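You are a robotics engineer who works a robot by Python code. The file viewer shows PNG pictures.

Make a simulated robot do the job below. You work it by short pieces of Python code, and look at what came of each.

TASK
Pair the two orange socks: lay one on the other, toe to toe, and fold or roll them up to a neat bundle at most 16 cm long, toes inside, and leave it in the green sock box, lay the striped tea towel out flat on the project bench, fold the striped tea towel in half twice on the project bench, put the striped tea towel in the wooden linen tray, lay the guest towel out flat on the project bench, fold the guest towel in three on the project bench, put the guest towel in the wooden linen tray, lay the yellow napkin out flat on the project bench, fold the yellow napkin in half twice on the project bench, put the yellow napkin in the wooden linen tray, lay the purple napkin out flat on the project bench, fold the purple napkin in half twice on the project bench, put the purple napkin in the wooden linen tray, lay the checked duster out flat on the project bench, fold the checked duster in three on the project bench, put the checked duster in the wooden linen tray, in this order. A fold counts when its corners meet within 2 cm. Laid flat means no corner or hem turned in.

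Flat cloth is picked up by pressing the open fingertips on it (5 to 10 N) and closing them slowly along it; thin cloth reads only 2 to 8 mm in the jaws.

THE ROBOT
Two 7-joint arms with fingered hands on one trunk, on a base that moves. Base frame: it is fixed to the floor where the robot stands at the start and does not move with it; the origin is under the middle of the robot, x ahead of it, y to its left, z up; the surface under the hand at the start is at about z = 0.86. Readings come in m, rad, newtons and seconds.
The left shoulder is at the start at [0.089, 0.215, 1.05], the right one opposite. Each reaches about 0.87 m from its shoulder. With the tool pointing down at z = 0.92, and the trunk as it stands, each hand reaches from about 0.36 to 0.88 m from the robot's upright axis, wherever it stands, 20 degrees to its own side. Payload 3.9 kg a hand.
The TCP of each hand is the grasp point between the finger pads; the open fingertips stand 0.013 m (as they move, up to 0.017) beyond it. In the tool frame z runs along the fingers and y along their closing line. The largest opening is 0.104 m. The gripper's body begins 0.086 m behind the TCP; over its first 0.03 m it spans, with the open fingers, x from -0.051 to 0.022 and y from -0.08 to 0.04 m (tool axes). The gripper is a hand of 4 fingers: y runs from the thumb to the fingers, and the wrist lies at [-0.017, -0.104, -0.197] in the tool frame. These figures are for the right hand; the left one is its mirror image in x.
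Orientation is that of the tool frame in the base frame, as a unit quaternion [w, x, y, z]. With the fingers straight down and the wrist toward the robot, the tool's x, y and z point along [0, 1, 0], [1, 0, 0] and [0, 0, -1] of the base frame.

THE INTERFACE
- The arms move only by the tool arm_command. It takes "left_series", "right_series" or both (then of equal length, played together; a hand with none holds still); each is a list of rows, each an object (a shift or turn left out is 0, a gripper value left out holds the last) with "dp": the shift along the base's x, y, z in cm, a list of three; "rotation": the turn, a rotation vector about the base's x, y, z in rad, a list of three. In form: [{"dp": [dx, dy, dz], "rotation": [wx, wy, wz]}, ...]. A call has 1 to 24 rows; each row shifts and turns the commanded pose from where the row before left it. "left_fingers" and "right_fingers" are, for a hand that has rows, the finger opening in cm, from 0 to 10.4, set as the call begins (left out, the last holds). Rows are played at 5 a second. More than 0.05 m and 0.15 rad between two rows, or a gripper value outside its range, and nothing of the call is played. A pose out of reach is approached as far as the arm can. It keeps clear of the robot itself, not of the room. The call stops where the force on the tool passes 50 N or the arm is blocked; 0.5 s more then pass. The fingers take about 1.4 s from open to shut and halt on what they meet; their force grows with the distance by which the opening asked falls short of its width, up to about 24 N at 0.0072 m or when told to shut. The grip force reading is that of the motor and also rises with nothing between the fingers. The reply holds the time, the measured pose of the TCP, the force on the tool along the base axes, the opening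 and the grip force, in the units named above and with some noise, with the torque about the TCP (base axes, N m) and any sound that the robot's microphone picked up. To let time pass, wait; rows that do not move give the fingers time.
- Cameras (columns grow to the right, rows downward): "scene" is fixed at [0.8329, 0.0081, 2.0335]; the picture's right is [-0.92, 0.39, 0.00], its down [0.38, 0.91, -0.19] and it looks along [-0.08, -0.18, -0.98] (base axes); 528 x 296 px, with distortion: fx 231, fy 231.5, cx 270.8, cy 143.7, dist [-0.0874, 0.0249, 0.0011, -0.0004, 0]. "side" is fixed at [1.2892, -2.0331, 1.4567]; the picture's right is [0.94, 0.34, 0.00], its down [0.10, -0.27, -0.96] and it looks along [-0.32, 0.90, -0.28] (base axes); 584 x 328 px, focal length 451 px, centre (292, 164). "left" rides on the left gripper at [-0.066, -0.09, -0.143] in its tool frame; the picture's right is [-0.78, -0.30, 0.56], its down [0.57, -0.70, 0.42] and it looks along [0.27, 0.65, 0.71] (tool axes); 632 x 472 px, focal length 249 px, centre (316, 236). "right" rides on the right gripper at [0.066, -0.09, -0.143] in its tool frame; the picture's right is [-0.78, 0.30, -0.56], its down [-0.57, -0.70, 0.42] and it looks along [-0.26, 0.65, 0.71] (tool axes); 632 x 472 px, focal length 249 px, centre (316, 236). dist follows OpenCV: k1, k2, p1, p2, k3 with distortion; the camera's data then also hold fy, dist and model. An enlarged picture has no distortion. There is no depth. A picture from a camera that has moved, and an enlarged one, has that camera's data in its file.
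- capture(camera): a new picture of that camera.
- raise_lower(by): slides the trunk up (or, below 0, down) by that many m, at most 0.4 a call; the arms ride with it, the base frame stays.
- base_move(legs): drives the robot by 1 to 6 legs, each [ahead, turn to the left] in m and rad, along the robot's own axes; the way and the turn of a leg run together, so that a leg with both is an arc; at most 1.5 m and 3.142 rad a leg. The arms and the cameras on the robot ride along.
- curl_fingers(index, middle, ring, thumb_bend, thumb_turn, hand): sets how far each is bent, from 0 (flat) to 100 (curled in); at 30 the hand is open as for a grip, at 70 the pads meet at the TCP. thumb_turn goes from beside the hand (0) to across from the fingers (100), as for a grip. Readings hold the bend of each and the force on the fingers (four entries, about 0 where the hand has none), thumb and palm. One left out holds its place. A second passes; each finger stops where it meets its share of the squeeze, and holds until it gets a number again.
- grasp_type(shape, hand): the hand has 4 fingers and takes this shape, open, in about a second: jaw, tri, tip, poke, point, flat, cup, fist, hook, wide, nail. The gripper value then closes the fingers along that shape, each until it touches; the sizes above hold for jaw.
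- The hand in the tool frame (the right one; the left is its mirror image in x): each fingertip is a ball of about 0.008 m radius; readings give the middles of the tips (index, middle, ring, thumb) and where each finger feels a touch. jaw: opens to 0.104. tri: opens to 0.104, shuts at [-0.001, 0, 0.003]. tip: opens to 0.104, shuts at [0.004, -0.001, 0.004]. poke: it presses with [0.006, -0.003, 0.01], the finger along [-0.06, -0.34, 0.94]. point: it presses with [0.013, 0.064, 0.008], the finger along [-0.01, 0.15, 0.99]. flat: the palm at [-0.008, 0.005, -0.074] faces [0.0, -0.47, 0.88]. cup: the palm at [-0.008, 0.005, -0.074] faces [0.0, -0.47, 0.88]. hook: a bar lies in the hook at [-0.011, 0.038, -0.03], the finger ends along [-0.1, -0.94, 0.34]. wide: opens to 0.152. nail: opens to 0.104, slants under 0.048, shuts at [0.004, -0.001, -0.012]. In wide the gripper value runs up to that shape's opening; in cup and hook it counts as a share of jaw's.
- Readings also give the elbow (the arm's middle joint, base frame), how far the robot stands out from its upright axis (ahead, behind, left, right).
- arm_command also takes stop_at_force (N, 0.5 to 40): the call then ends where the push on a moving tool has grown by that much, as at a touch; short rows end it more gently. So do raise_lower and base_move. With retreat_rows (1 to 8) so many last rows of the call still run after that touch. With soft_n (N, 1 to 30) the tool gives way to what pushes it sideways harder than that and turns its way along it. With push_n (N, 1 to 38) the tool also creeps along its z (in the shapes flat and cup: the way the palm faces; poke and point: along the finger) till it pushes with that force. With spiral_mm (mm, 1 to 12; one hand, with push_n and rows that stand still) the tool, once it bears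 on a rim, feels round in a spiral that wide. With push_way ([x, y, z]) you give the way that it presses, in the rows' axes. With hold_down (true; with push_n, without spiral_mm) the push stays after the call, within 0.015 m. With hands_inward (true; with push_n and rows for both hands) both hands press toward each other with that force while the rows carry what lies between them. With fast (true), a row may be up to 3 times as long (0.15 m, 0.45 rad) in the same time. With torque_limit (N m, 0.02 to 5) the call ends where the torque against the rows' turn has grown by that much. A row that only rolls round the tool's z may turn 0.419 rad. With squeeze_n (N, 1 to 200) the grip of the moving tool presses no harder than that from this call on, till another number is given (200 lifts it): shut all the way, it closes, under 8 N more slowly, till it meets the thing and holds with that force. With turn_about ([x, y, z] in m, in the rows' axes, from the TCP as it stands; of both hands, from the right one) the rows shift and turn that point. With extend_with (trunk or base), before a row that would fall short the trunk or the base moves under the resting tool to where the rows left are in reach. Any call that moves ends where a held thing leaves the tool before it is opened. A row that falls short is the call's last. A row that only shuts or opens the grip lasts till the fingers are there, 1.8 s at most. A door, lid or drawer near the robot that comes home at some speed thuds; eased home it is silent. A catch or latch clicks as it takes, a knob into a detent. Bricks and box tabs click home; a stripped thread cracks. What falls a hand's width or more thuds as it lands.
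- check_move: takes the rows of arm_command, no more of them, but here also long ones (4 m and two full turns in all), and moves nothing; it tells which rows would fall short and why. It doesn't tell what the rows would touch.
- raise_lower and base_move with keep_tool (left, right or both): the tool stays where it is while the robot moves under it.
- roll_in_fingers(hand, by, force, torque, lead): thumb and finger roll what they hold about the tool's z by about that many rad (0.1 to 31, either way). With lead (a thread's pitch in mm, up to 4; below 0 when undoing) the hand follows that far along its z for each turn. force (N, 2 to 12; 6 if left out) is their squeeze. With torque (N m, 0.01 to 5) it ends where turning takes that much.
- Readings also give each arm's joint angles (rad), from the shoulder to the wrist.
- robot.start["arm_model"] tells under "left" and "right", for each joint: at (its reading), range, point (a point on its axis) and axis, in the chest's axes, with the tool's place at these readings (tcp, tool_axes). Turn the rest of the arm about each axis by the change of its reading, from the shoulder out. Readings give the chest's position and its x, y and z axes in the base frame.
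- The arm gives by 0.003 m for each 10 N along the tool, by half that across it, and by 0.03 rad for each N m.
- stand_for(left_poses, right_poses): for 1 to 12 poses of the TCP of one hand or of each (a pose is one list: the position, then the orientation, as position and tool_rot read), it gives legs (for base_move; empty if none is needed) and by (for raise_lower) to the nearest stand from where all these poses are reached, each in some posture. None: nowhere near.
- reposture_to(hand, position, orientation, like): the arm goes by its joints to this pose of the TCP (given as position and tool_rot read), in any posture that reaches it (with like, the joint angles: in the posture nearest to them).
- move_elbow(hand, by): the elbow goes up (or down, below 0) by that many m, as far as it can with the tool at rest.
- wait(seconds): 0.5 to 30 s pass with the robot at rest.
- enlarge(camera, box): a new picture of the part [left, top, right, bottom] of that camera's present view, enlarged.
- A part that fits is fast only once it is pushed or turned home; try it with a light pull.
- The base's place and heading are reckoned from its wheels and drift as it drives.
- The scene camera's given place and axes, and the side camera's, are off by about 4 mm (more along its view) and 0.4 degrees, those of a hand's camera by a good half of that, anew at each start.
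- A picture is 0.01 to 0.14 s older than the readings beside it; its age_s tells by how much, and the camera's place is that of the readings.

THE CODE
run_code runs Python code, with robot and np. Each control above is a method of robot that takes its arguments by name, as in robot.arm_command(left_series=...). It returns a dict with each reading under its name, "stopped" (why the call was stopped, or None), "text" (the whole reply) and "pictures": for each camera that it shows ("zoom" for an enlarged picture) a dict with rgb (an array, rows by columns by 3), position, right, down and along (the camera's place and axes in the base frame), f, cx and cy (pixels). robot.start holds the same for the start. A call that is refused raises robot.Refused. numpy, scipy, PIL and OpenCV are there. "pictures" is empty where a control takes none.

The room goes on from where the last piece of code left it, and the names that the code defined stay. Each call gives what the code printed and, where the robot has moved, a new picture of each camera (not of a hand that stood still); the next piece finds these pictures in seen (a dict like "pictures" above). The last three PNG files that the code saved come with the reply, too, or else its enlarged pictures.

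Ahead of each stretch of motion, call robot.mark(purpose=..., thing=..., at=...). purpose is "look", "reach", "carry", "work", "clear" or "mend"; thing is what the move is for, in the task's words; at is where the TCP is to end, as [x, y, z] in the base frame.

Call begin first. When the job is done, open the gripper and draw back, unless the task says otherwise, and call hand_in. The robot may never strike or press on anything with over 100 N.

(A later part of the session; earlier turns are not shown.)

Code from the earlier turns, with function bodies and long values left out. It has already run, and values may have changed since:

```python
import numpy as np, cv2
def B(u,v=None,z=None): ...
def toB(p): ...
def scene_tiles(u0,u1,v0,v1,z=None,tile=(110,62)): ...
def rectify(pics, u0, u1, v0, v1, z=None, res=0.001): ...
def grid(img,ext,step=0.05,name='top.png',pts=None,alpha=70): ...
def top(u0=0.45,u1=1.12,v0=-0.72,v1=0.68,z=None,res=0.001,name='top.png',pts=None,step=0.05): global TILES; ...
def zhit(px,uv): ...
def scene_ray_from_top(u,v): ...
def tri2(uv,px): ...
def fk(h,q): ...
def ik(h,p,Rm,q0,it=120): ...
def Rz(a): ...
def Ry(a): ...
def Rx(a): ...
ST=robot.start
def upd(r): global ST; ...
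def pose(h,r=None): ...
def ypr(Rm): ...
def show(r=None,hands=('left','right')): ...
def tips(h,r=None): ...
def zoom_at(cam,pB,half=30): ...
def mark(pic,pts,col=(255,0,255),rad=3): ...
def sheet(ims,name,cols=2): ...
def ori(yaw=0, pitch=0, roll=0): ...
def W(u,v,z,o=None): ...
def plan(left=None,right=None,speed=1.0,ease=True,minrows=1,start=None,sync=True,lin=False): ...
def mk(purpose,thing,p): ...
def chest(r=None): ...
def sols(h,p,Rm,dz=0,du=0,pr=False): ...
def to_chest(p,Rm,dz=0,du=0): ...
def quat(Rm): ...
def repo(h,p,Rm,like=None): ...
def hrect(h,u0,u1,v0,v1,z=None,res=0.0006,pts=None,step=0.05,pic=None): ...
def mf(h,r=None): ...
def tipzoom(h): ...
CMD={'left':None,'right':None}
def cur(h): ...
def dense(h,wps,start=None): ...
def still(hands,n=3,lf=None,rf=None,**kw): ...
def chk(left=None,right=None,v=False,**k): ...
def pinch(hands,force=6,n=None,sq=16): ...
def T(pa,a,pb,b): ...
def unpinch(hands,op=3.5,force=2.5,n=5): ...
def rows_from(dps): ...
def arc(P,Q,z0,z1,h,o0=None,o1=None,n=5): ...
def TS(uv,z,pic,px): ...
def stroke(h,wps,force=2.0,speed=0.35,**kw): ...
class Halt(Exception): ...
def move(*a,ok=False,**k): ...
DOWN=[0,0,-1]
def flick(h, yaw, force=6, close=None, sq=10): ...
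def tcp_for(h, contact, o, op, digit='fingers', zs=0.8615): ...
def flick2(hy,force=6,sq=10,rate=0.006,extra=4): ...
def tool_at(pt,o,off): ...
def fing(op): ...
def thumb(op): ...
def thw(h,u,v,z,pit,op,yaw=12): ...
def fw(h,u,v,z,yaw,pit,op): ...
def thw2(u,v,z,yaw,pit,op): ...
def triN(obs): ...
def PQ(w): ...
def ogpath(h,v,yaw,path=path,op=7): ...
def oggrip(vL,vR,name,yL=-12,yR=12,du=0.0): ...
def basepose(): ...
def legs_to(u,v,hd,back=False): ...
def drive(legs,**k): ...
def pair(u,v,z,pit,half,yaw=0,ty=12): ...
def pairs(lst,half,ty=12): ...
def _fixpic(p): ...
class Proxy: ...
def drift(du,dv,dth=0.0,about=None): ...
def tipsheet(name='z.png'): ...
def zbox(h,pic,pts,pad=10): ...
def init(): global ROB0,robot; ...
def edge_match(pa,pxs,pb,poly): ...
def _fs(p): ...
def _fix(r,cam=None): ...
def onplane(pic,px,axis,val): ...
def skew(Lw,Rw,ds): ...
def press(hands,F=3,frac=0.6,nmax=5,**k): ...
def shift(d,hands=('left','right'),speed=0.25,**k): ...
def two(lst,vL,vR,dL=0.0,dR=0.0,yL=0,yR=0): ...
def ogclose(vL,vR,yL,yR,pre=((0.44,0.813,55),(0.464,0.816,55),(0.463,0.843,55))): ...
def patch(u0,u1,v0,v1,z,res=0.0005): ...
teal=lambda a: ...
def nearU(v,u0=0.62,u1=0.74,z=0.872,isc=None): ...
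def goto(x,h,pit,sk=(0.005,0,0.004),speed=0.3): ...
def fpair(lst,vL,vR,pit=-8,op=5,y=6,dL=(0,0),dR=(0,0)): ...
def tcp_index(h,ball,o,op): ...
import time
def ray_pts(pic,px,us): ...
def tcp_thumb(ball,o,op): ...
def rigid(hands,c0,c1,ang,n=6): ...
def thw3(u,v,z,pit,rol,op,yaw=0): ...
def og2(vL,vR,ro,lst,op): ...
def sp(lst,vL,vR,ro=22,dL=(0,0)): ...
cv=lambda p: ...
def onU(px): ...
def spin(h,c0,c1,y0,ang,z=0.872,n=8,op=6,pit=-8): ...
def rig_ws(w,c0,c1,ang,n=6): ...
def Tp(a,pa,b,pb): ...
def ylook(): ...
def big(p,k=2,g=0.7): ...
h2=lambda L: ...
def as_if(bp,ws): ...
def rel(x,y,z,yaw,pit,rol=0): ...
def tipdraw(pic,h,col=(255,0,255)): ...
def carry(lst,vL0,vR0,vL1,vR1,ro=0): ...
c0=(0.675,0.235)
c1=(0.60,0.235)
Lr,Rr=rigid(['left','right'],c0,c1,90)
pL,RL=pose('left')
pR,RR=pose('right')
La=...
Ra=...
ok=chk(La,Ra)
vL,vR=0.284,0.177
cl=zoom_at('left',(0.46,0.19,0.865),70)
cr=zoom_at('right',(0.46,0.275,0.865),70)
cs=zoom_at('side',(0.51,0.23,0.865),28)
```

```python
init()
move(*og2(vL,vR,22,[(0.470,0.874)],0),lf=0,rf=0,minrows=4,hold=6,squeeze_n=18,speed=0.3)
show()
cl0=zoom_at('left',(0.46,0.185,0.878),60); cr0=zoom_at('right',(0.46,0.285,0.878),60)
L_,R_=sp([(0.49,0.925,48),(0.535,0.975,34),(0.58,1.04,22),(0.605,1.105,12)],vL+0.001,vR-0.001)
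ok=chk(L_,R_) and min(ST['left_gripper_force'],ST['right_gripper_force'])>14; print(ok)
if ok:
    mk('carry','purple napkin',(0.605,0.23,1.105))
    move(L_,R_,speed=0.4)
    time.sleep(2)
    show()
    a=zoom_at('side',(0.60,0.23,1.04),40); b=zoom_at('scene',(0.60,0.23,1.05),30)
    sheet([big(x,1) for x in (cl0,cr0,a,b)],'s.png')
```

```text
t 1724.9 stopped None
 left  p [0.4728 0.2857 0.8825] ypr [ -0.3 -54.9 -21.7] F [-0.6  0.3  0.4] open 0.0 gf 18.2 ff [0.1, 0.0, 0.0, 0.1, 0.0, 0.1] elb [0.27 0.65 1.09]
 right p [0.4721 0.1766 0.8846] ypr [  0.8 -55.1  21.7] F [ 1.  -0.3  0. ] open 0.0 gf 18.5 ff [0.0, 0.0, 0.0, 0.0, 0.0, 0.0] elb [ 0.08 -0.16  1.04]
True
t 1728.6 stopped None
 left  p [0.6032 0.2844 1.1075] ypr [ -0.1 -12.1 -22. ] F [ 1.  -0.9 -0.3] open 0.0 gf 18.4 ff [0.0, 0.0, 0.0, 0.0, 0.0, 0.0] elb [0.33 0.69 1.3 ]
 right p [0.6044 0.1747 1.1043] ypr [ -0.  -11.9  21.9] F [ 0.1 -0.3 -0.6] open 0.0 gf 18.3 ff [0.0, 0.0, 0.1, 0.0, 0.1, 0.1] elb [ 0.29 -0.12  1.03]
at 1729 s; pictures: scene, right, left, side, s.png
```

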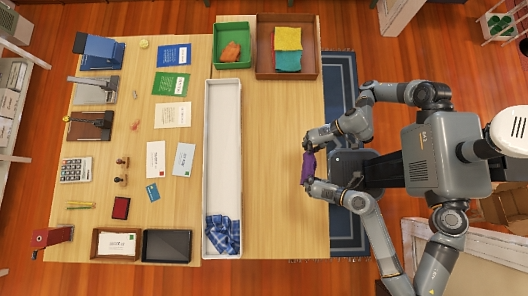

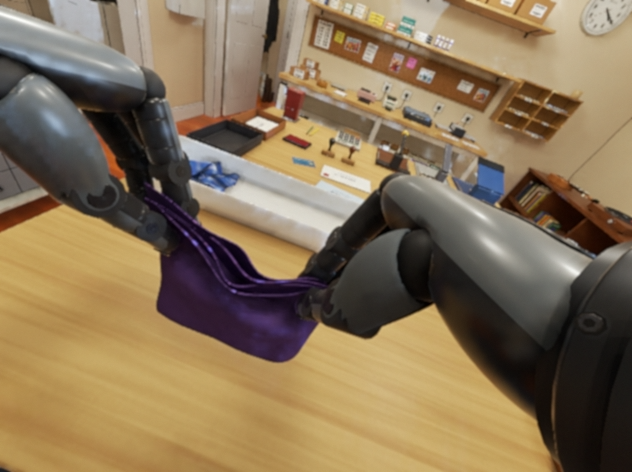

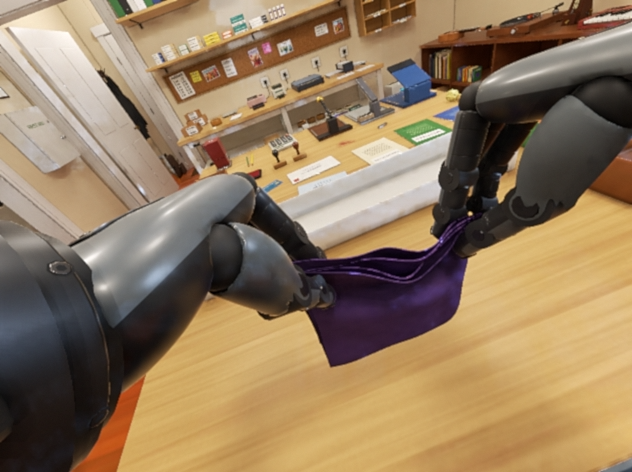

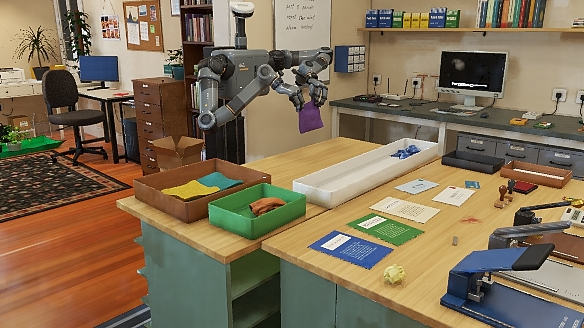

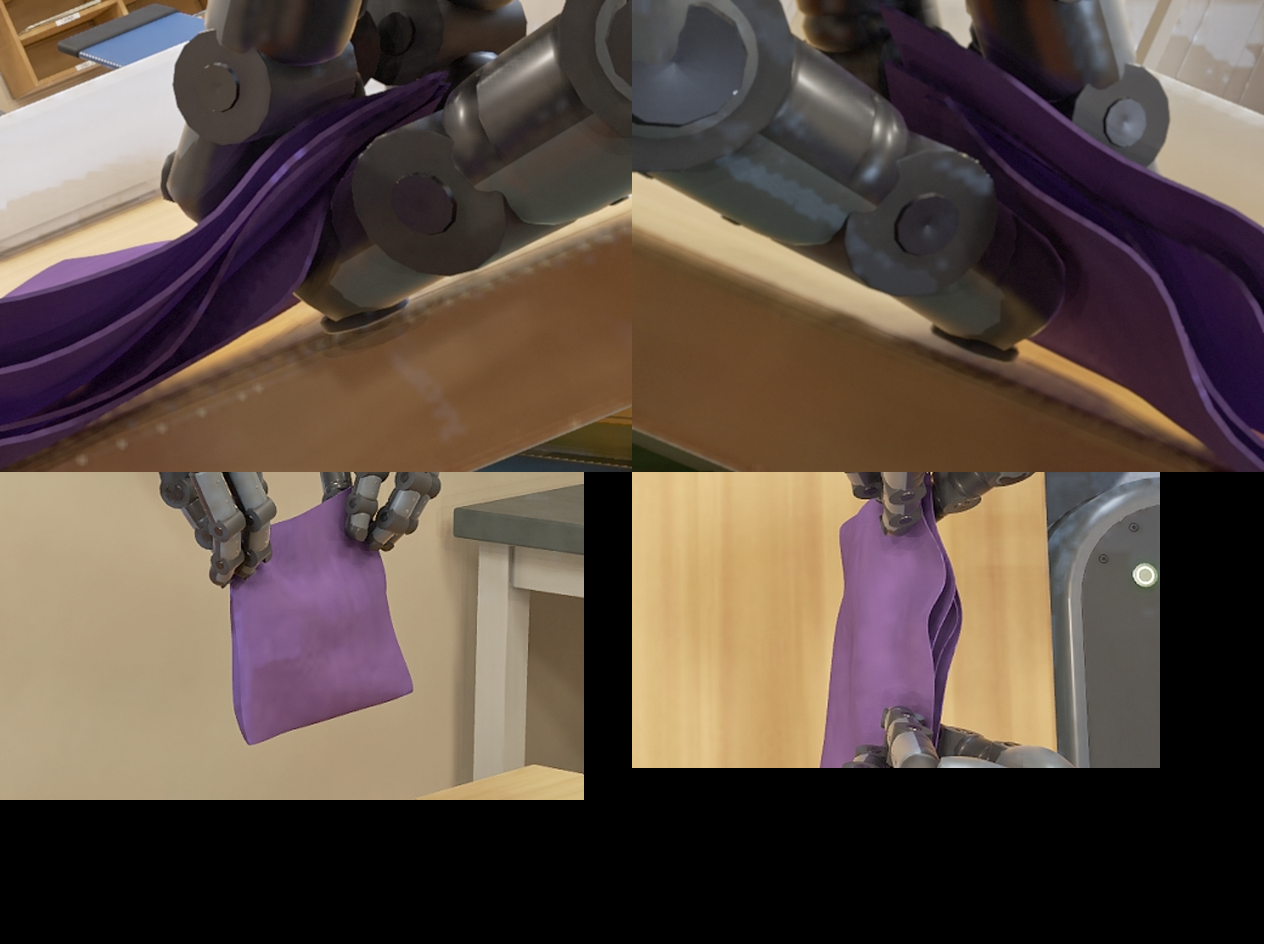

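```python
init()
mk('carry','purple napkin',(0.63,-0.385,0.93))
drive(legs_to(0.155,-0.06,-21))
show()
tipsheet('s.png')
top(0.48,0.88,-0.66,-0.22,z=0.895,res=0.0006,name='top.png')
```

```text
base [  0.167  -0.059 -19.878] None
t 1736.9 stopped None
 left  p [ 0.6625 -0.1689  1.1067] ypr [-20.3 -11.5 -22. ] F [ 0.  -0.5  0.3] open 0.0 gf 17.8 ff [0.1, 0.1, 0.0, 0.0, 0.1, 0.1] elb [0.54 0.31 1.29]
 right p [ 0.6254 -0.2733  1.1044] ypr [-20.  -11.8  21.8] F [ 0.1 -0.1 -0.8] open 0.0 gf 18.5 ff [0.0, 0.0, 0.1, 0.0, 0.0, 0.1] elb [ 0.23 -0.44  1.02]
at 1738 s; pictures: scene, right, left, side, s.png, top.png
```

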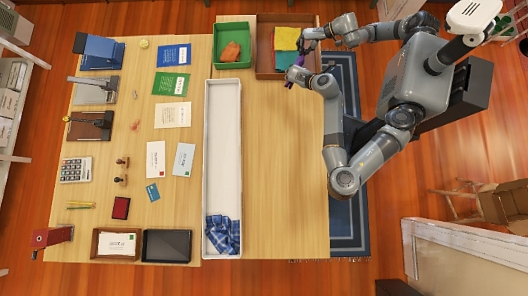

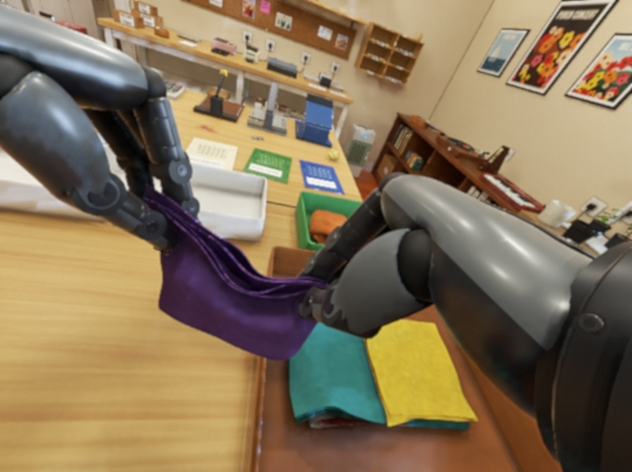

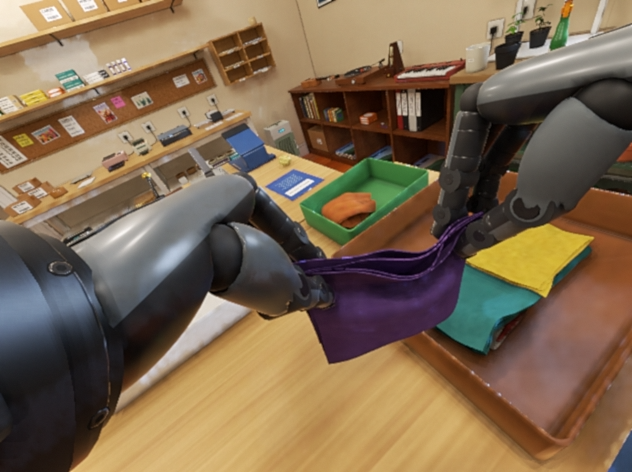

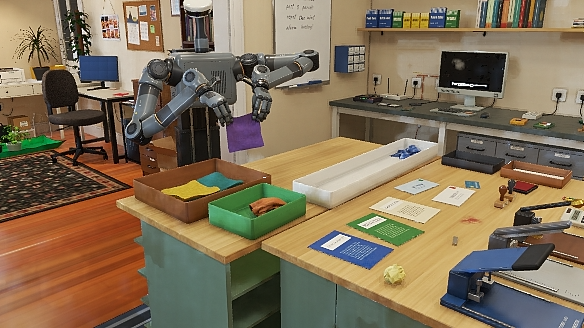

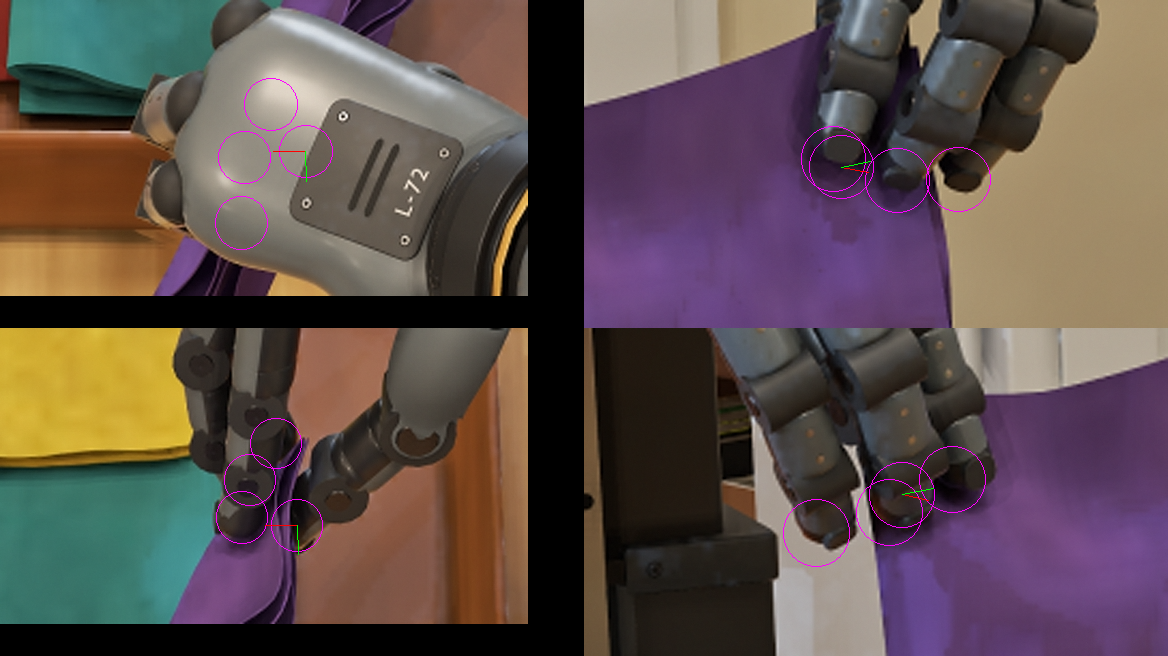

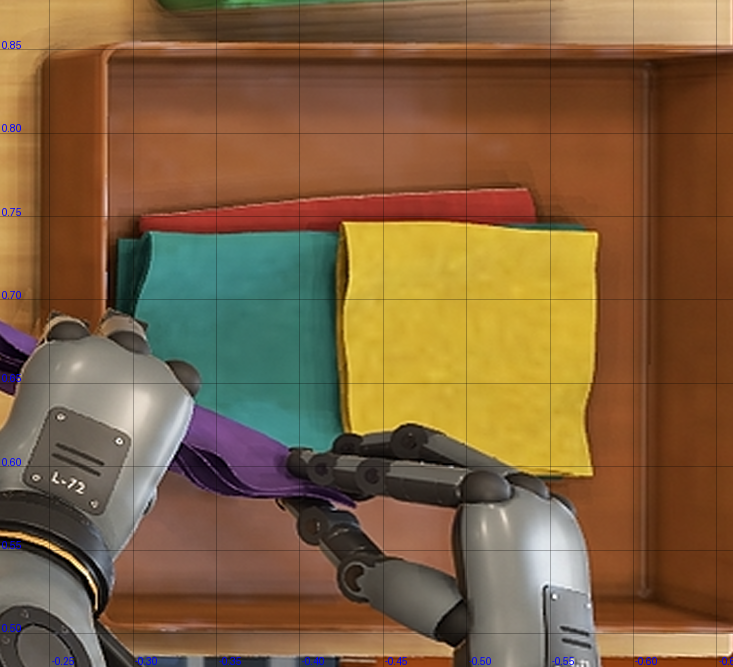

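```python
init()
cl=zoom_at('left',(0.62,-0.36,0.895),60); cr=zoom_at('right',(0.62,-0.36,0.895),60); cs=zoom_at('side',(0.66,-0.36,0.90),40)
sheet([big(x,1) for x in (cl,cr,cs)],'s.png')
```

```text
at 1738 s; pictures: s.png
```

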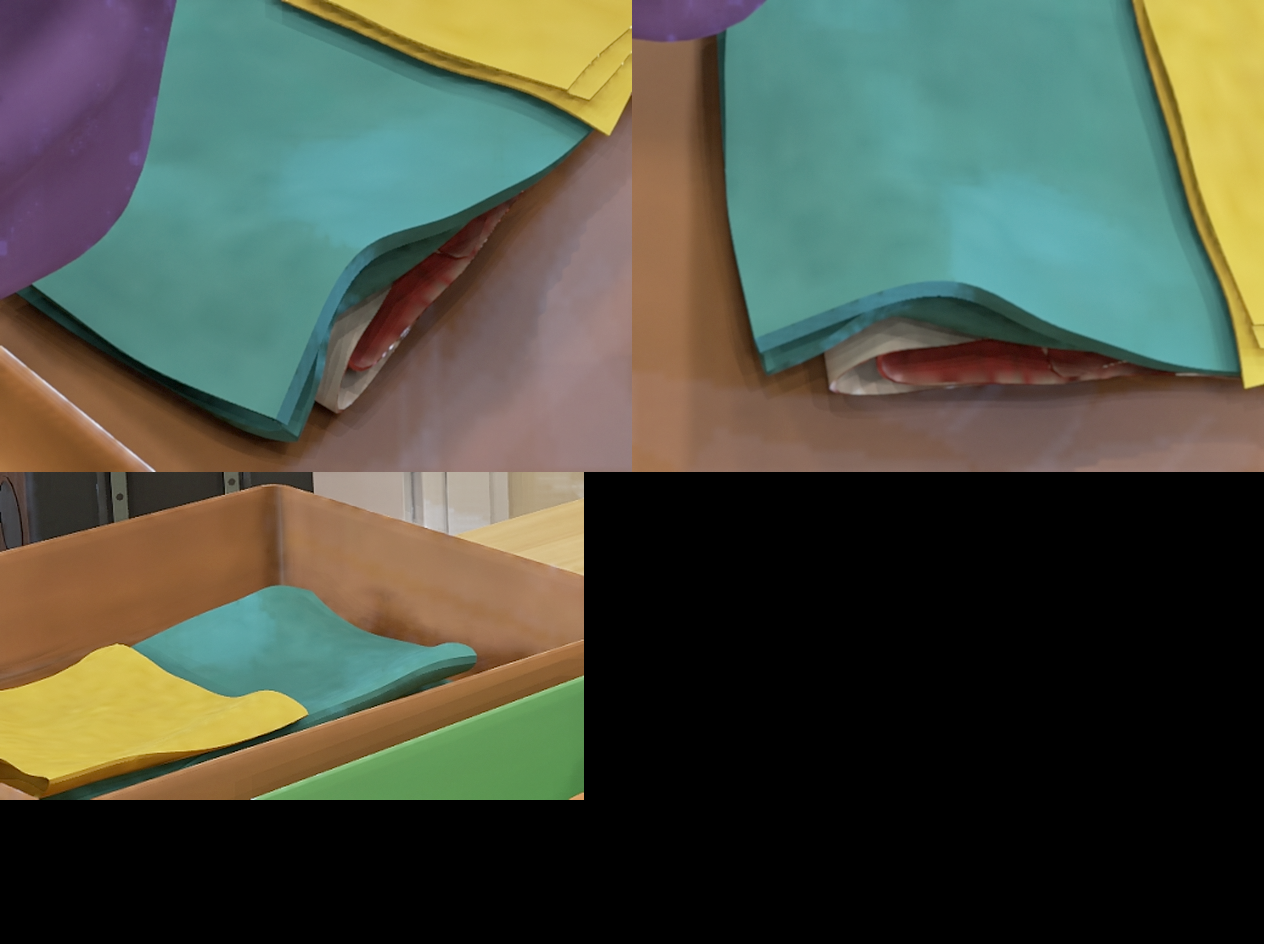

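```python
init()
print(edge_match(cl,[(276,418),(300,360),(330,295),(365,248),(420,225),(500,192),(585,130)],cr,[(123,338),(180,318),(250,290),(313,282),(370,300),(430,335),(520,362),(603,373)]))
print('far-left top',[onplane(cs,(455,171),0,0.735)])
vL,vR=-0.333,-0.442
pl,pr=pose('left')[0],pose('right')[0]; c0=(pl[:2]+pr[:2])/2
L1,R1=rigid(['left','right'],c0,(0.735,-0.3875),20.1,n=4)
L2,R2=sp([(0.738,1.07,13)],vL,vR)
L3,R3=sp([(0.732,1.025,15),(0.712,1.005,18),(0.676,0.972,22),(0.648,0.945,25),(0.63,0.93,25)],vL,vR)
print(chk(L1+L2+L3,R1+R2+R3))
```

```text
[[ 0.605 -0.318  0.882]
 [ 0.608 -0.332  0.888]
 [ 0.612 -0.353  0.887]
 [ 0.719 -0.746  0.306]
 [ 0.658 -0.589  0.59 ]
 [ 0.614 -0.476  0.793]
 [ 0.593 -0.432  0.892]]
far-left top [array([ 0.735, -0.317,  0.905])]
True
at 1738 s; pictures: scene, side
```

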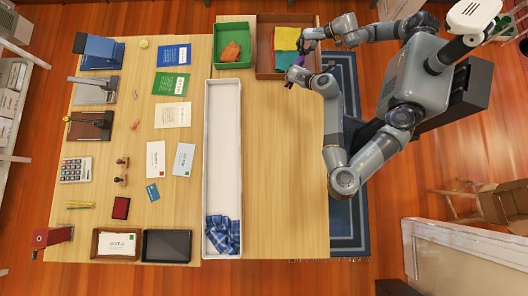

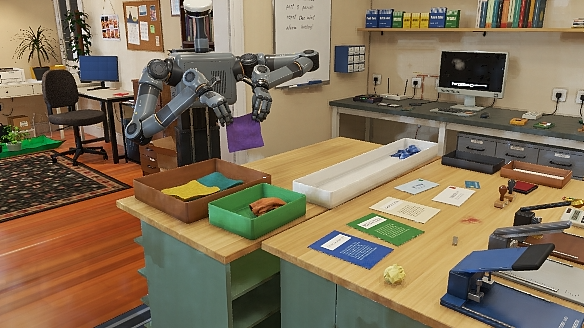

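```python
init()
print(onplane(cs,(280,114),0,0.607))
L1,R1=rigid(['left','right'],c0,(0.742,-0.3875),20.1,n=4)
L2,R2=sp([(0.745,1.065,13)],vL,vR)
move(L1+L2,R1+R2,speed=0.4)
time.sleep(2)
show()
pr=robot.capture(camera='right')['pictures']['right']; pl=robot.capture(camera='left')['pictures']['left']
a=zoom_at('side',(0.72,-0.39,0.97),60); b=zoom_at('scene',(0.72,-0.39,0.95),36)
sheet([big(x,1) for x in (a,b)],'s.png')
```

```text
[ 0.607 -0.33   0.911]
OFF left [ 0.0007 -0.001   0.0049] 
OFF right [-0.0017  0.0006  0.0053] 
t 1741.5 stopped None
 left  p [ 0.7457 -0.334   1.0699] ypr [  0.  -13.1 -21.9] F [ 0.3 -0.1 -0.4] open 0.0 gf 17.9 ff [0.1, 0.1, 0.0, 0.0, 0.0, 0.0] elb [0.61 0.1  1.24]
 right p [ 0.7433 -0.4414  1.0703] ypr [ -0.  -12.9  21.7] F [ 0.3  1.5 -1.2] open 0.0 gf 17.8 ff [0.1, 0.1, 0.1, 0.0, 0.0, 0.0] elb [ 0.28 -0.48  1.09]
at 1742 s; pictures: scene, right, left, side, s.png
```

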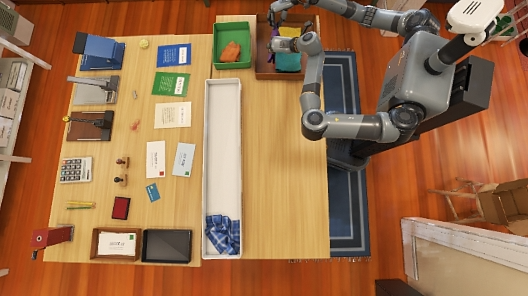

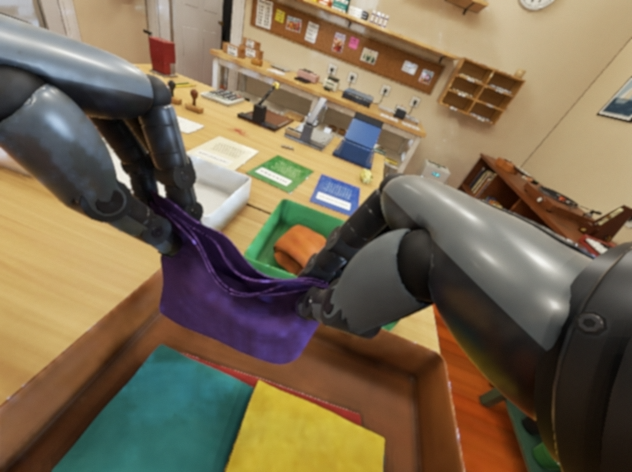

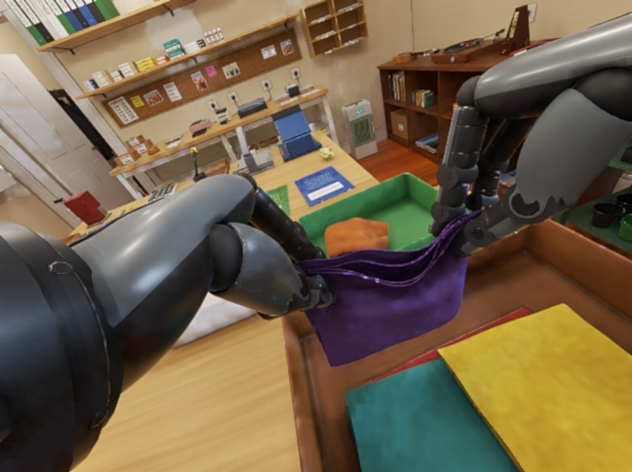

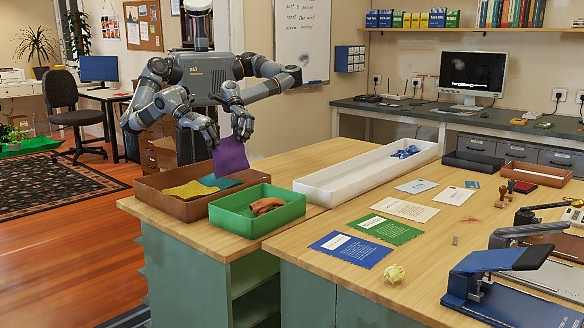

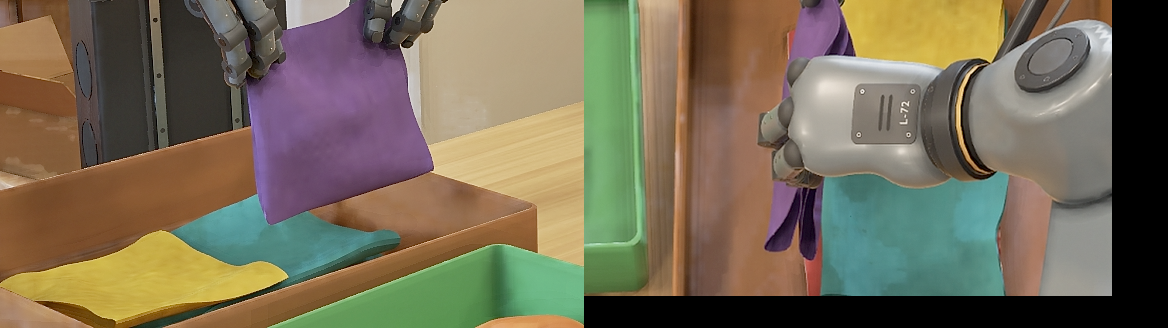

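```python
init()
L3,R3=sp([(0.738,1.02,15),(0.717,1.003,18),(0.682,0.970,22),(0.652,0.942,25),(0.634,0.925,25)],vL,vR)
L3[-1]=W(0.636,vL,0.932,ori(0,25,-22)); L3[-2]=W(0.653,vL,0.946,ori(0,25,-22))
move(L3,R3,speed=0.25)
show()
a=zoom_at('side',(0.68,-0.39,0.92),50); b=zoom_at('scene',(0.68,-0.39,0.90),32)
sheet([big(x,1) for x in (a,b)],'s.png')
```

```text
t 1745.7 stopped None
 left  p [ 0.6347 -0.3334  0.9329] ypr [ -0.1 -24.7 -22.2] F [ 0.5 -0.4 -0.7] open 0.0 gf 17.8 ff [0.0, 0.1, 0.0, 0.0, 0.1, 0.1] elb [0.58 0.06 1.15]
 right p [ 0.6352 -0.4428  0.9257] ypr [ -0.1 -25.2  22.5] F [ 0.  -0.3 -0.5] open 0.0 gf 17.9 ff [0.0, 0.0, 0.1, 0.0, 0.0, 0.0] elb [ 0.13 -0.44  1.02]
at 1746 s; pictures: scene, right, left, side, s.png
```

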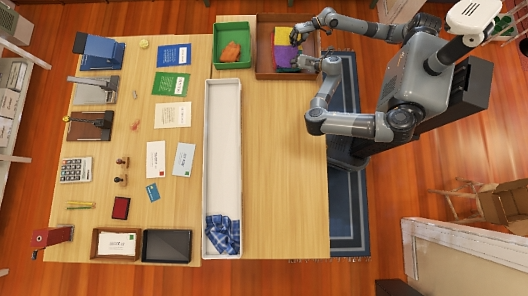

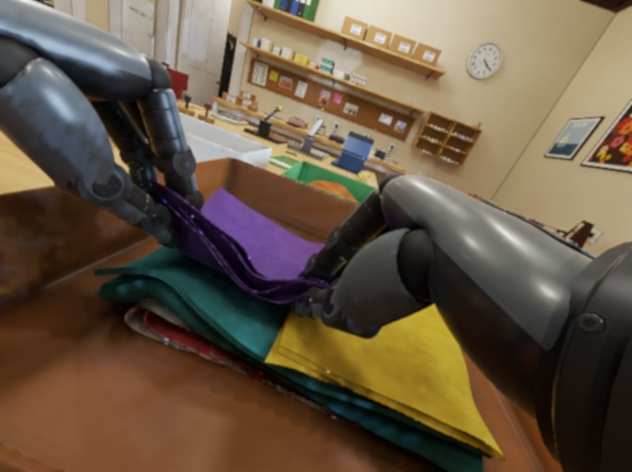

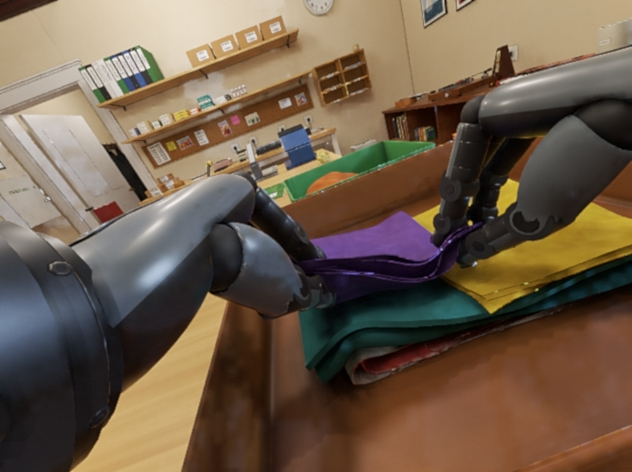

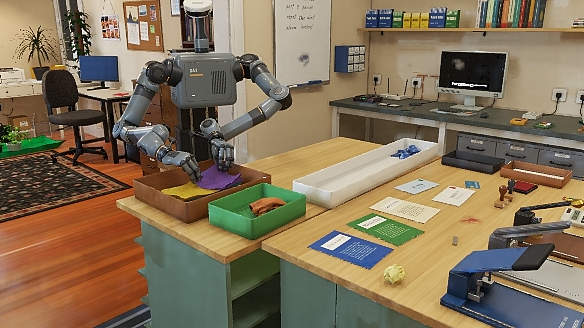

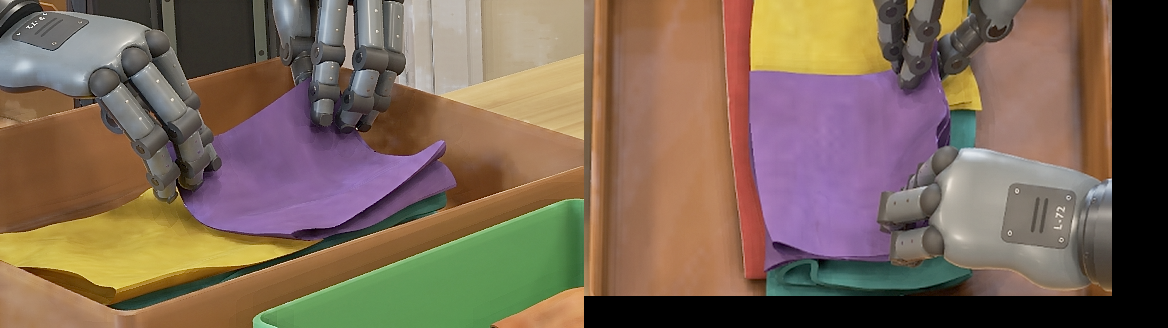

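```python
init()
mk('clear','purple napkin',(0.59,-0.3875,0.99))
move(*sp([(0.631,0.927,25)],vL,vR,dL=(0.001,0.004)),lf=2.6,rf=2.6,minrows=4,speed=0.25)
move(*sp([(0.611,0.929,24),(0.596,0.942,22),(0.585,0.985,20)],vL,vR,dL=(-0.002,0.004)),speed=0.25)
time.sleep(1.5)
show()
a=zoom_at('side',(0.68,-0.39,0.92),45); b=zoom_at('scene',(0.68,-0.39,0.90),30); cl=zoom_at('left',(0.61,-0.315,0.905),45); cr=zoom_at('right',(0.61,-0.315,0.905),36)
sheet([big(x,1) for x in (a,b,cl,cr)],'s.png')
```

```text
t 1749.7 stopped None
 left  p [ 0.5809 -0.3325  0.988 ] ypr [  0.  -20.1 -22.3] F [-0.  -0.2 -0.1] open 0.0265 gf 0.1 ff [0.1, 0.1, 0.0, 0.1, 0.0, 0.1] elb [0.58 0.06 1.16]
 right p [ 0.5876 -0.4419  0.9836] ypr [ -0.  -20.4  22.2] F [0.3 0.5 0. ] open 0.0267 gf 0.0 ff [0.0, 0.1, 0.0, 0.0, 0.1, 0.0] elb [ 0.09 -0.46  1.04]
at 1750 s; pictures: scene, right, left, side, s.png
```

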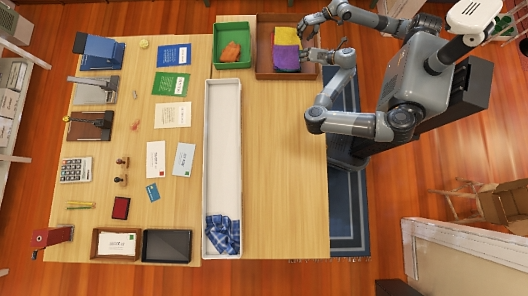

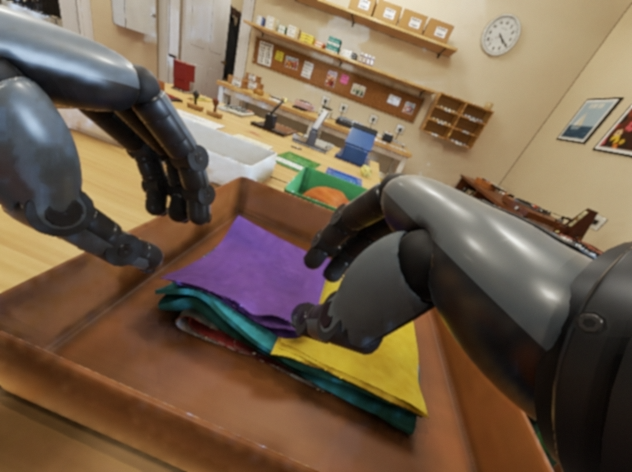

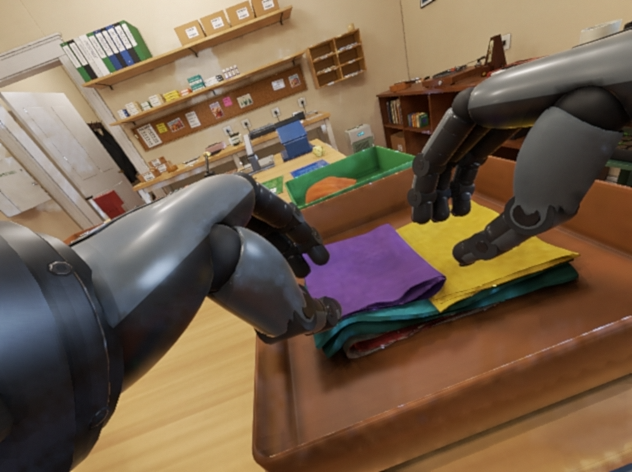

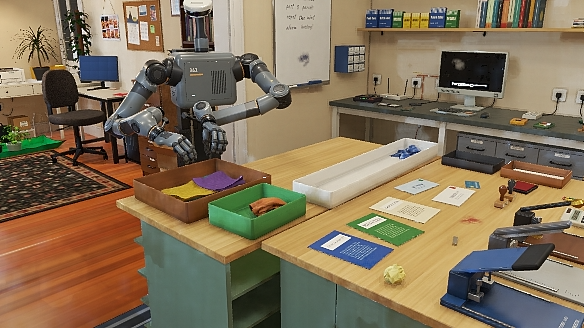

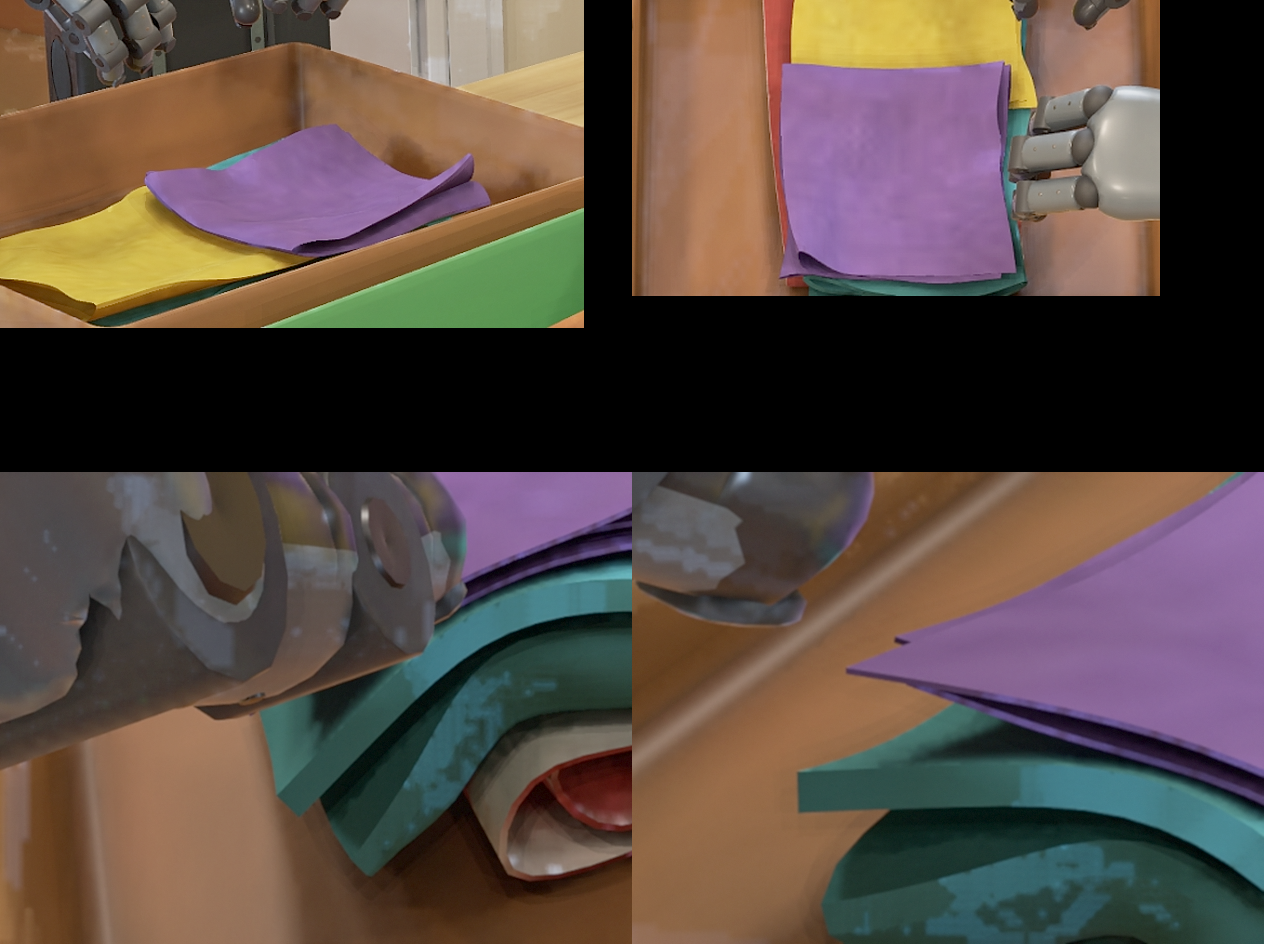

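```python
init()
print([onplane(a,px,1,-0.314).tolist() for px in [(335,125),(355,143),(380,160),(400,172),(418,178),(445,172),(470,155)]])
print(T(b,(382,272),cr,(215,198)),T(b,(371,278),cr,(263,167)),T(b,(168,252),a,(470,155)),T(b,(149,277),a,(489,204)))
ws=[fw('left',0.66,-0.347,0.95,-3,-8,3),fw('left',0.683,-0.347,0.915,-3,-16,3)]
print(chk(ws,None))
```

```text
[[0.62, -0.314, 0.915], [0.639, -0.314, 0.908], [0.662, -0.314, 0.902], [0.68, -0.314, 0.899], [0.697, -0.314, 0.899], [0.721, -0.314, 0.908], [0.744, -0.314, 0.924]]
(array([ 0.608, -0.305,  0.908]), np.float64(0.003)) (array([ 0.616, -0.304,  0.906]), np.float64(0.0006)) (array([ 0.742, -0.312,  0.923]), np.float64(0.0009)) (array([ 0.754, -0.31 ,  0.895]), np.float64(0.0007))
True
at 1750 s; pictures: scene, side
```

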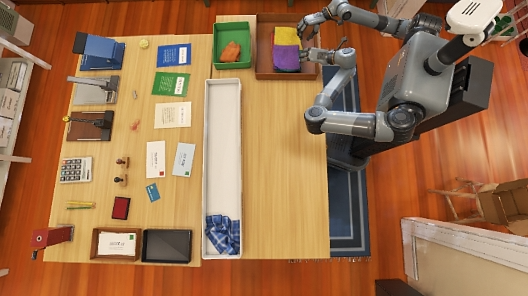

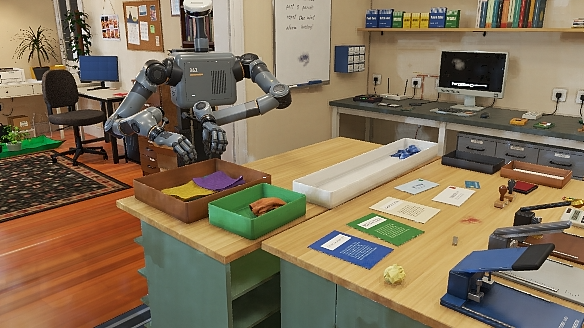

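```python
init()
ws=[fw('left',0.655,-0.342,0.955,-3,-6,2.6),fw('left',0.684,-0.341,0.92,-3,-22,2.6),fw('left',0.686,-0.341,0.9025,-3,-22,2.6)]
ok=chk(ws,None); print(ok)
if ok:
    mk('work','purple napkin',(0.675,-0.341,0.912))
    move(ws[:2],None,speed=0.4); move(ws[2:],None,speed=0.15)
    print(np.round(tips('left'),4),mf('left'))
    c1=zoom_at('right',(0.66,-0.32,0.905),75); s1=zoom_at('side',(0.69,-0.33,0.91),25)
    shift((0.009,0,-0.0005),hands=['left'],speed=0.08)
    print(np.round(tips('left'),4),mf('left'))
    c2=zoom_at('right',(0.66,-0.32,0.905),75); s2=zoom_at('side',(0.69,-0.33,0.91),25)
    sheet([big(x,1) for x in (c1,s1,c2,s2)],'s.png')
```

```text
True
[[ 0.6856 -0.3493  0.9038]
 [ 0.6872 -0.3293  0.9031]
 [ 0.6896 -0.3091  0.9071]
 [ 0.6466 -0.3376  0.9203]] [ 0.7  1.2 -1. ]
[[ 0.6935 -0.3511  0.904 ]
 [ 0.695  -0.331   0.9032]
 [ 0.6974 -0.3108  0.9073]
 [ 0.6545 -0.3394  0.9206]] [ 0.2  0.4 -0.7]
at 1756 s; pictures: scene, left, side, s.png
```

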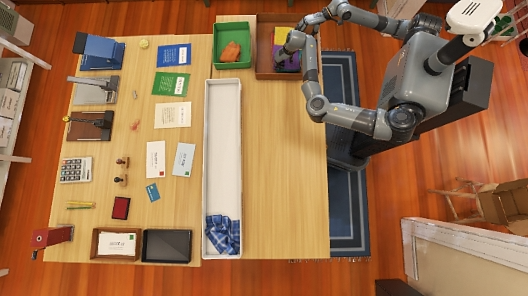

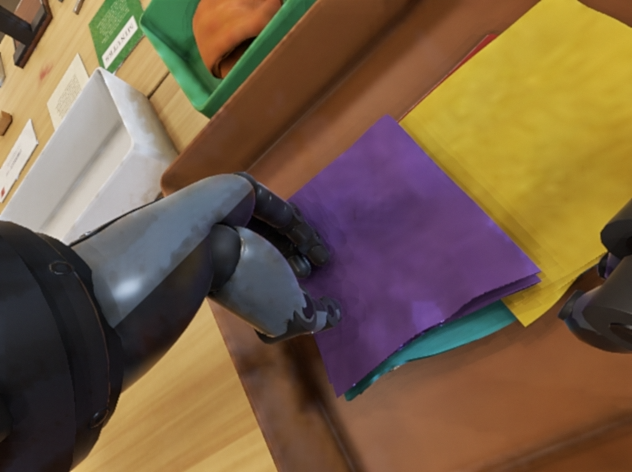

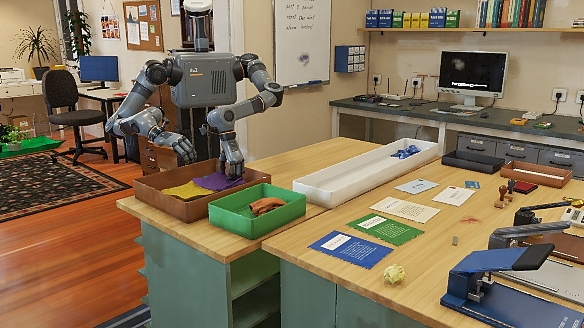

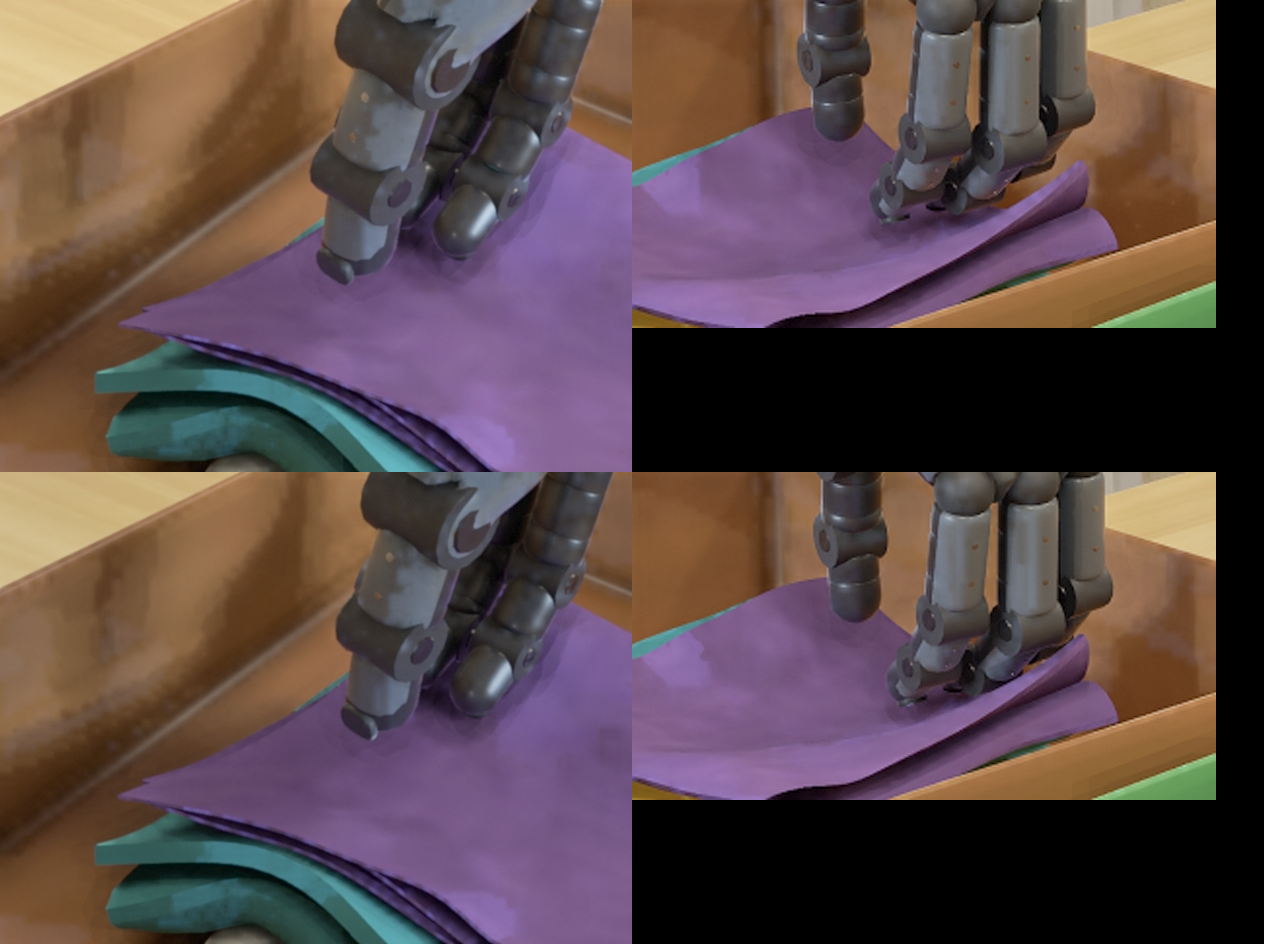

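```python
init()
shift((-0.002,0.002,-0.0045),hands=['left'],speed=0.1)
print(np.round(tips('left'),4),mf('left'))
shift((0.008,0,0),hands=['left'],speed=0.08)
print(np.round(tips('left'),4),mf('left'))
c2=zoom_at('right',(0.66,-0.32,0.905),75); s2=zoom_at('side',(0.69,-0.33,0.91),25); cl=zoom_at('left',(0.612,-0.308,0.906),40)
sheet([big(x,1) for x in (c2,s2,cl)],'s.png')
```

```text
[[ 0.6918 -0.349   0.8994]
 [ 0.6933 -0.3289  0.8987]
 [ 0.6957 -0.3088  0.9027]
 [ 0.6527 -0.3372  0.9159]] [ 0.2  0.6 -0.4]
[[ 0.702  -0.3488  0.8992]
 [ 0.7036 -0.3288  0.8985]
 [ 0.706  -0.3086  0.9025]
 [ 0.663  -0.3371  0.9157]] [-0.7 -0.1 -0.2]
at 1758 s; pictures: scene, left, side, s.png
```

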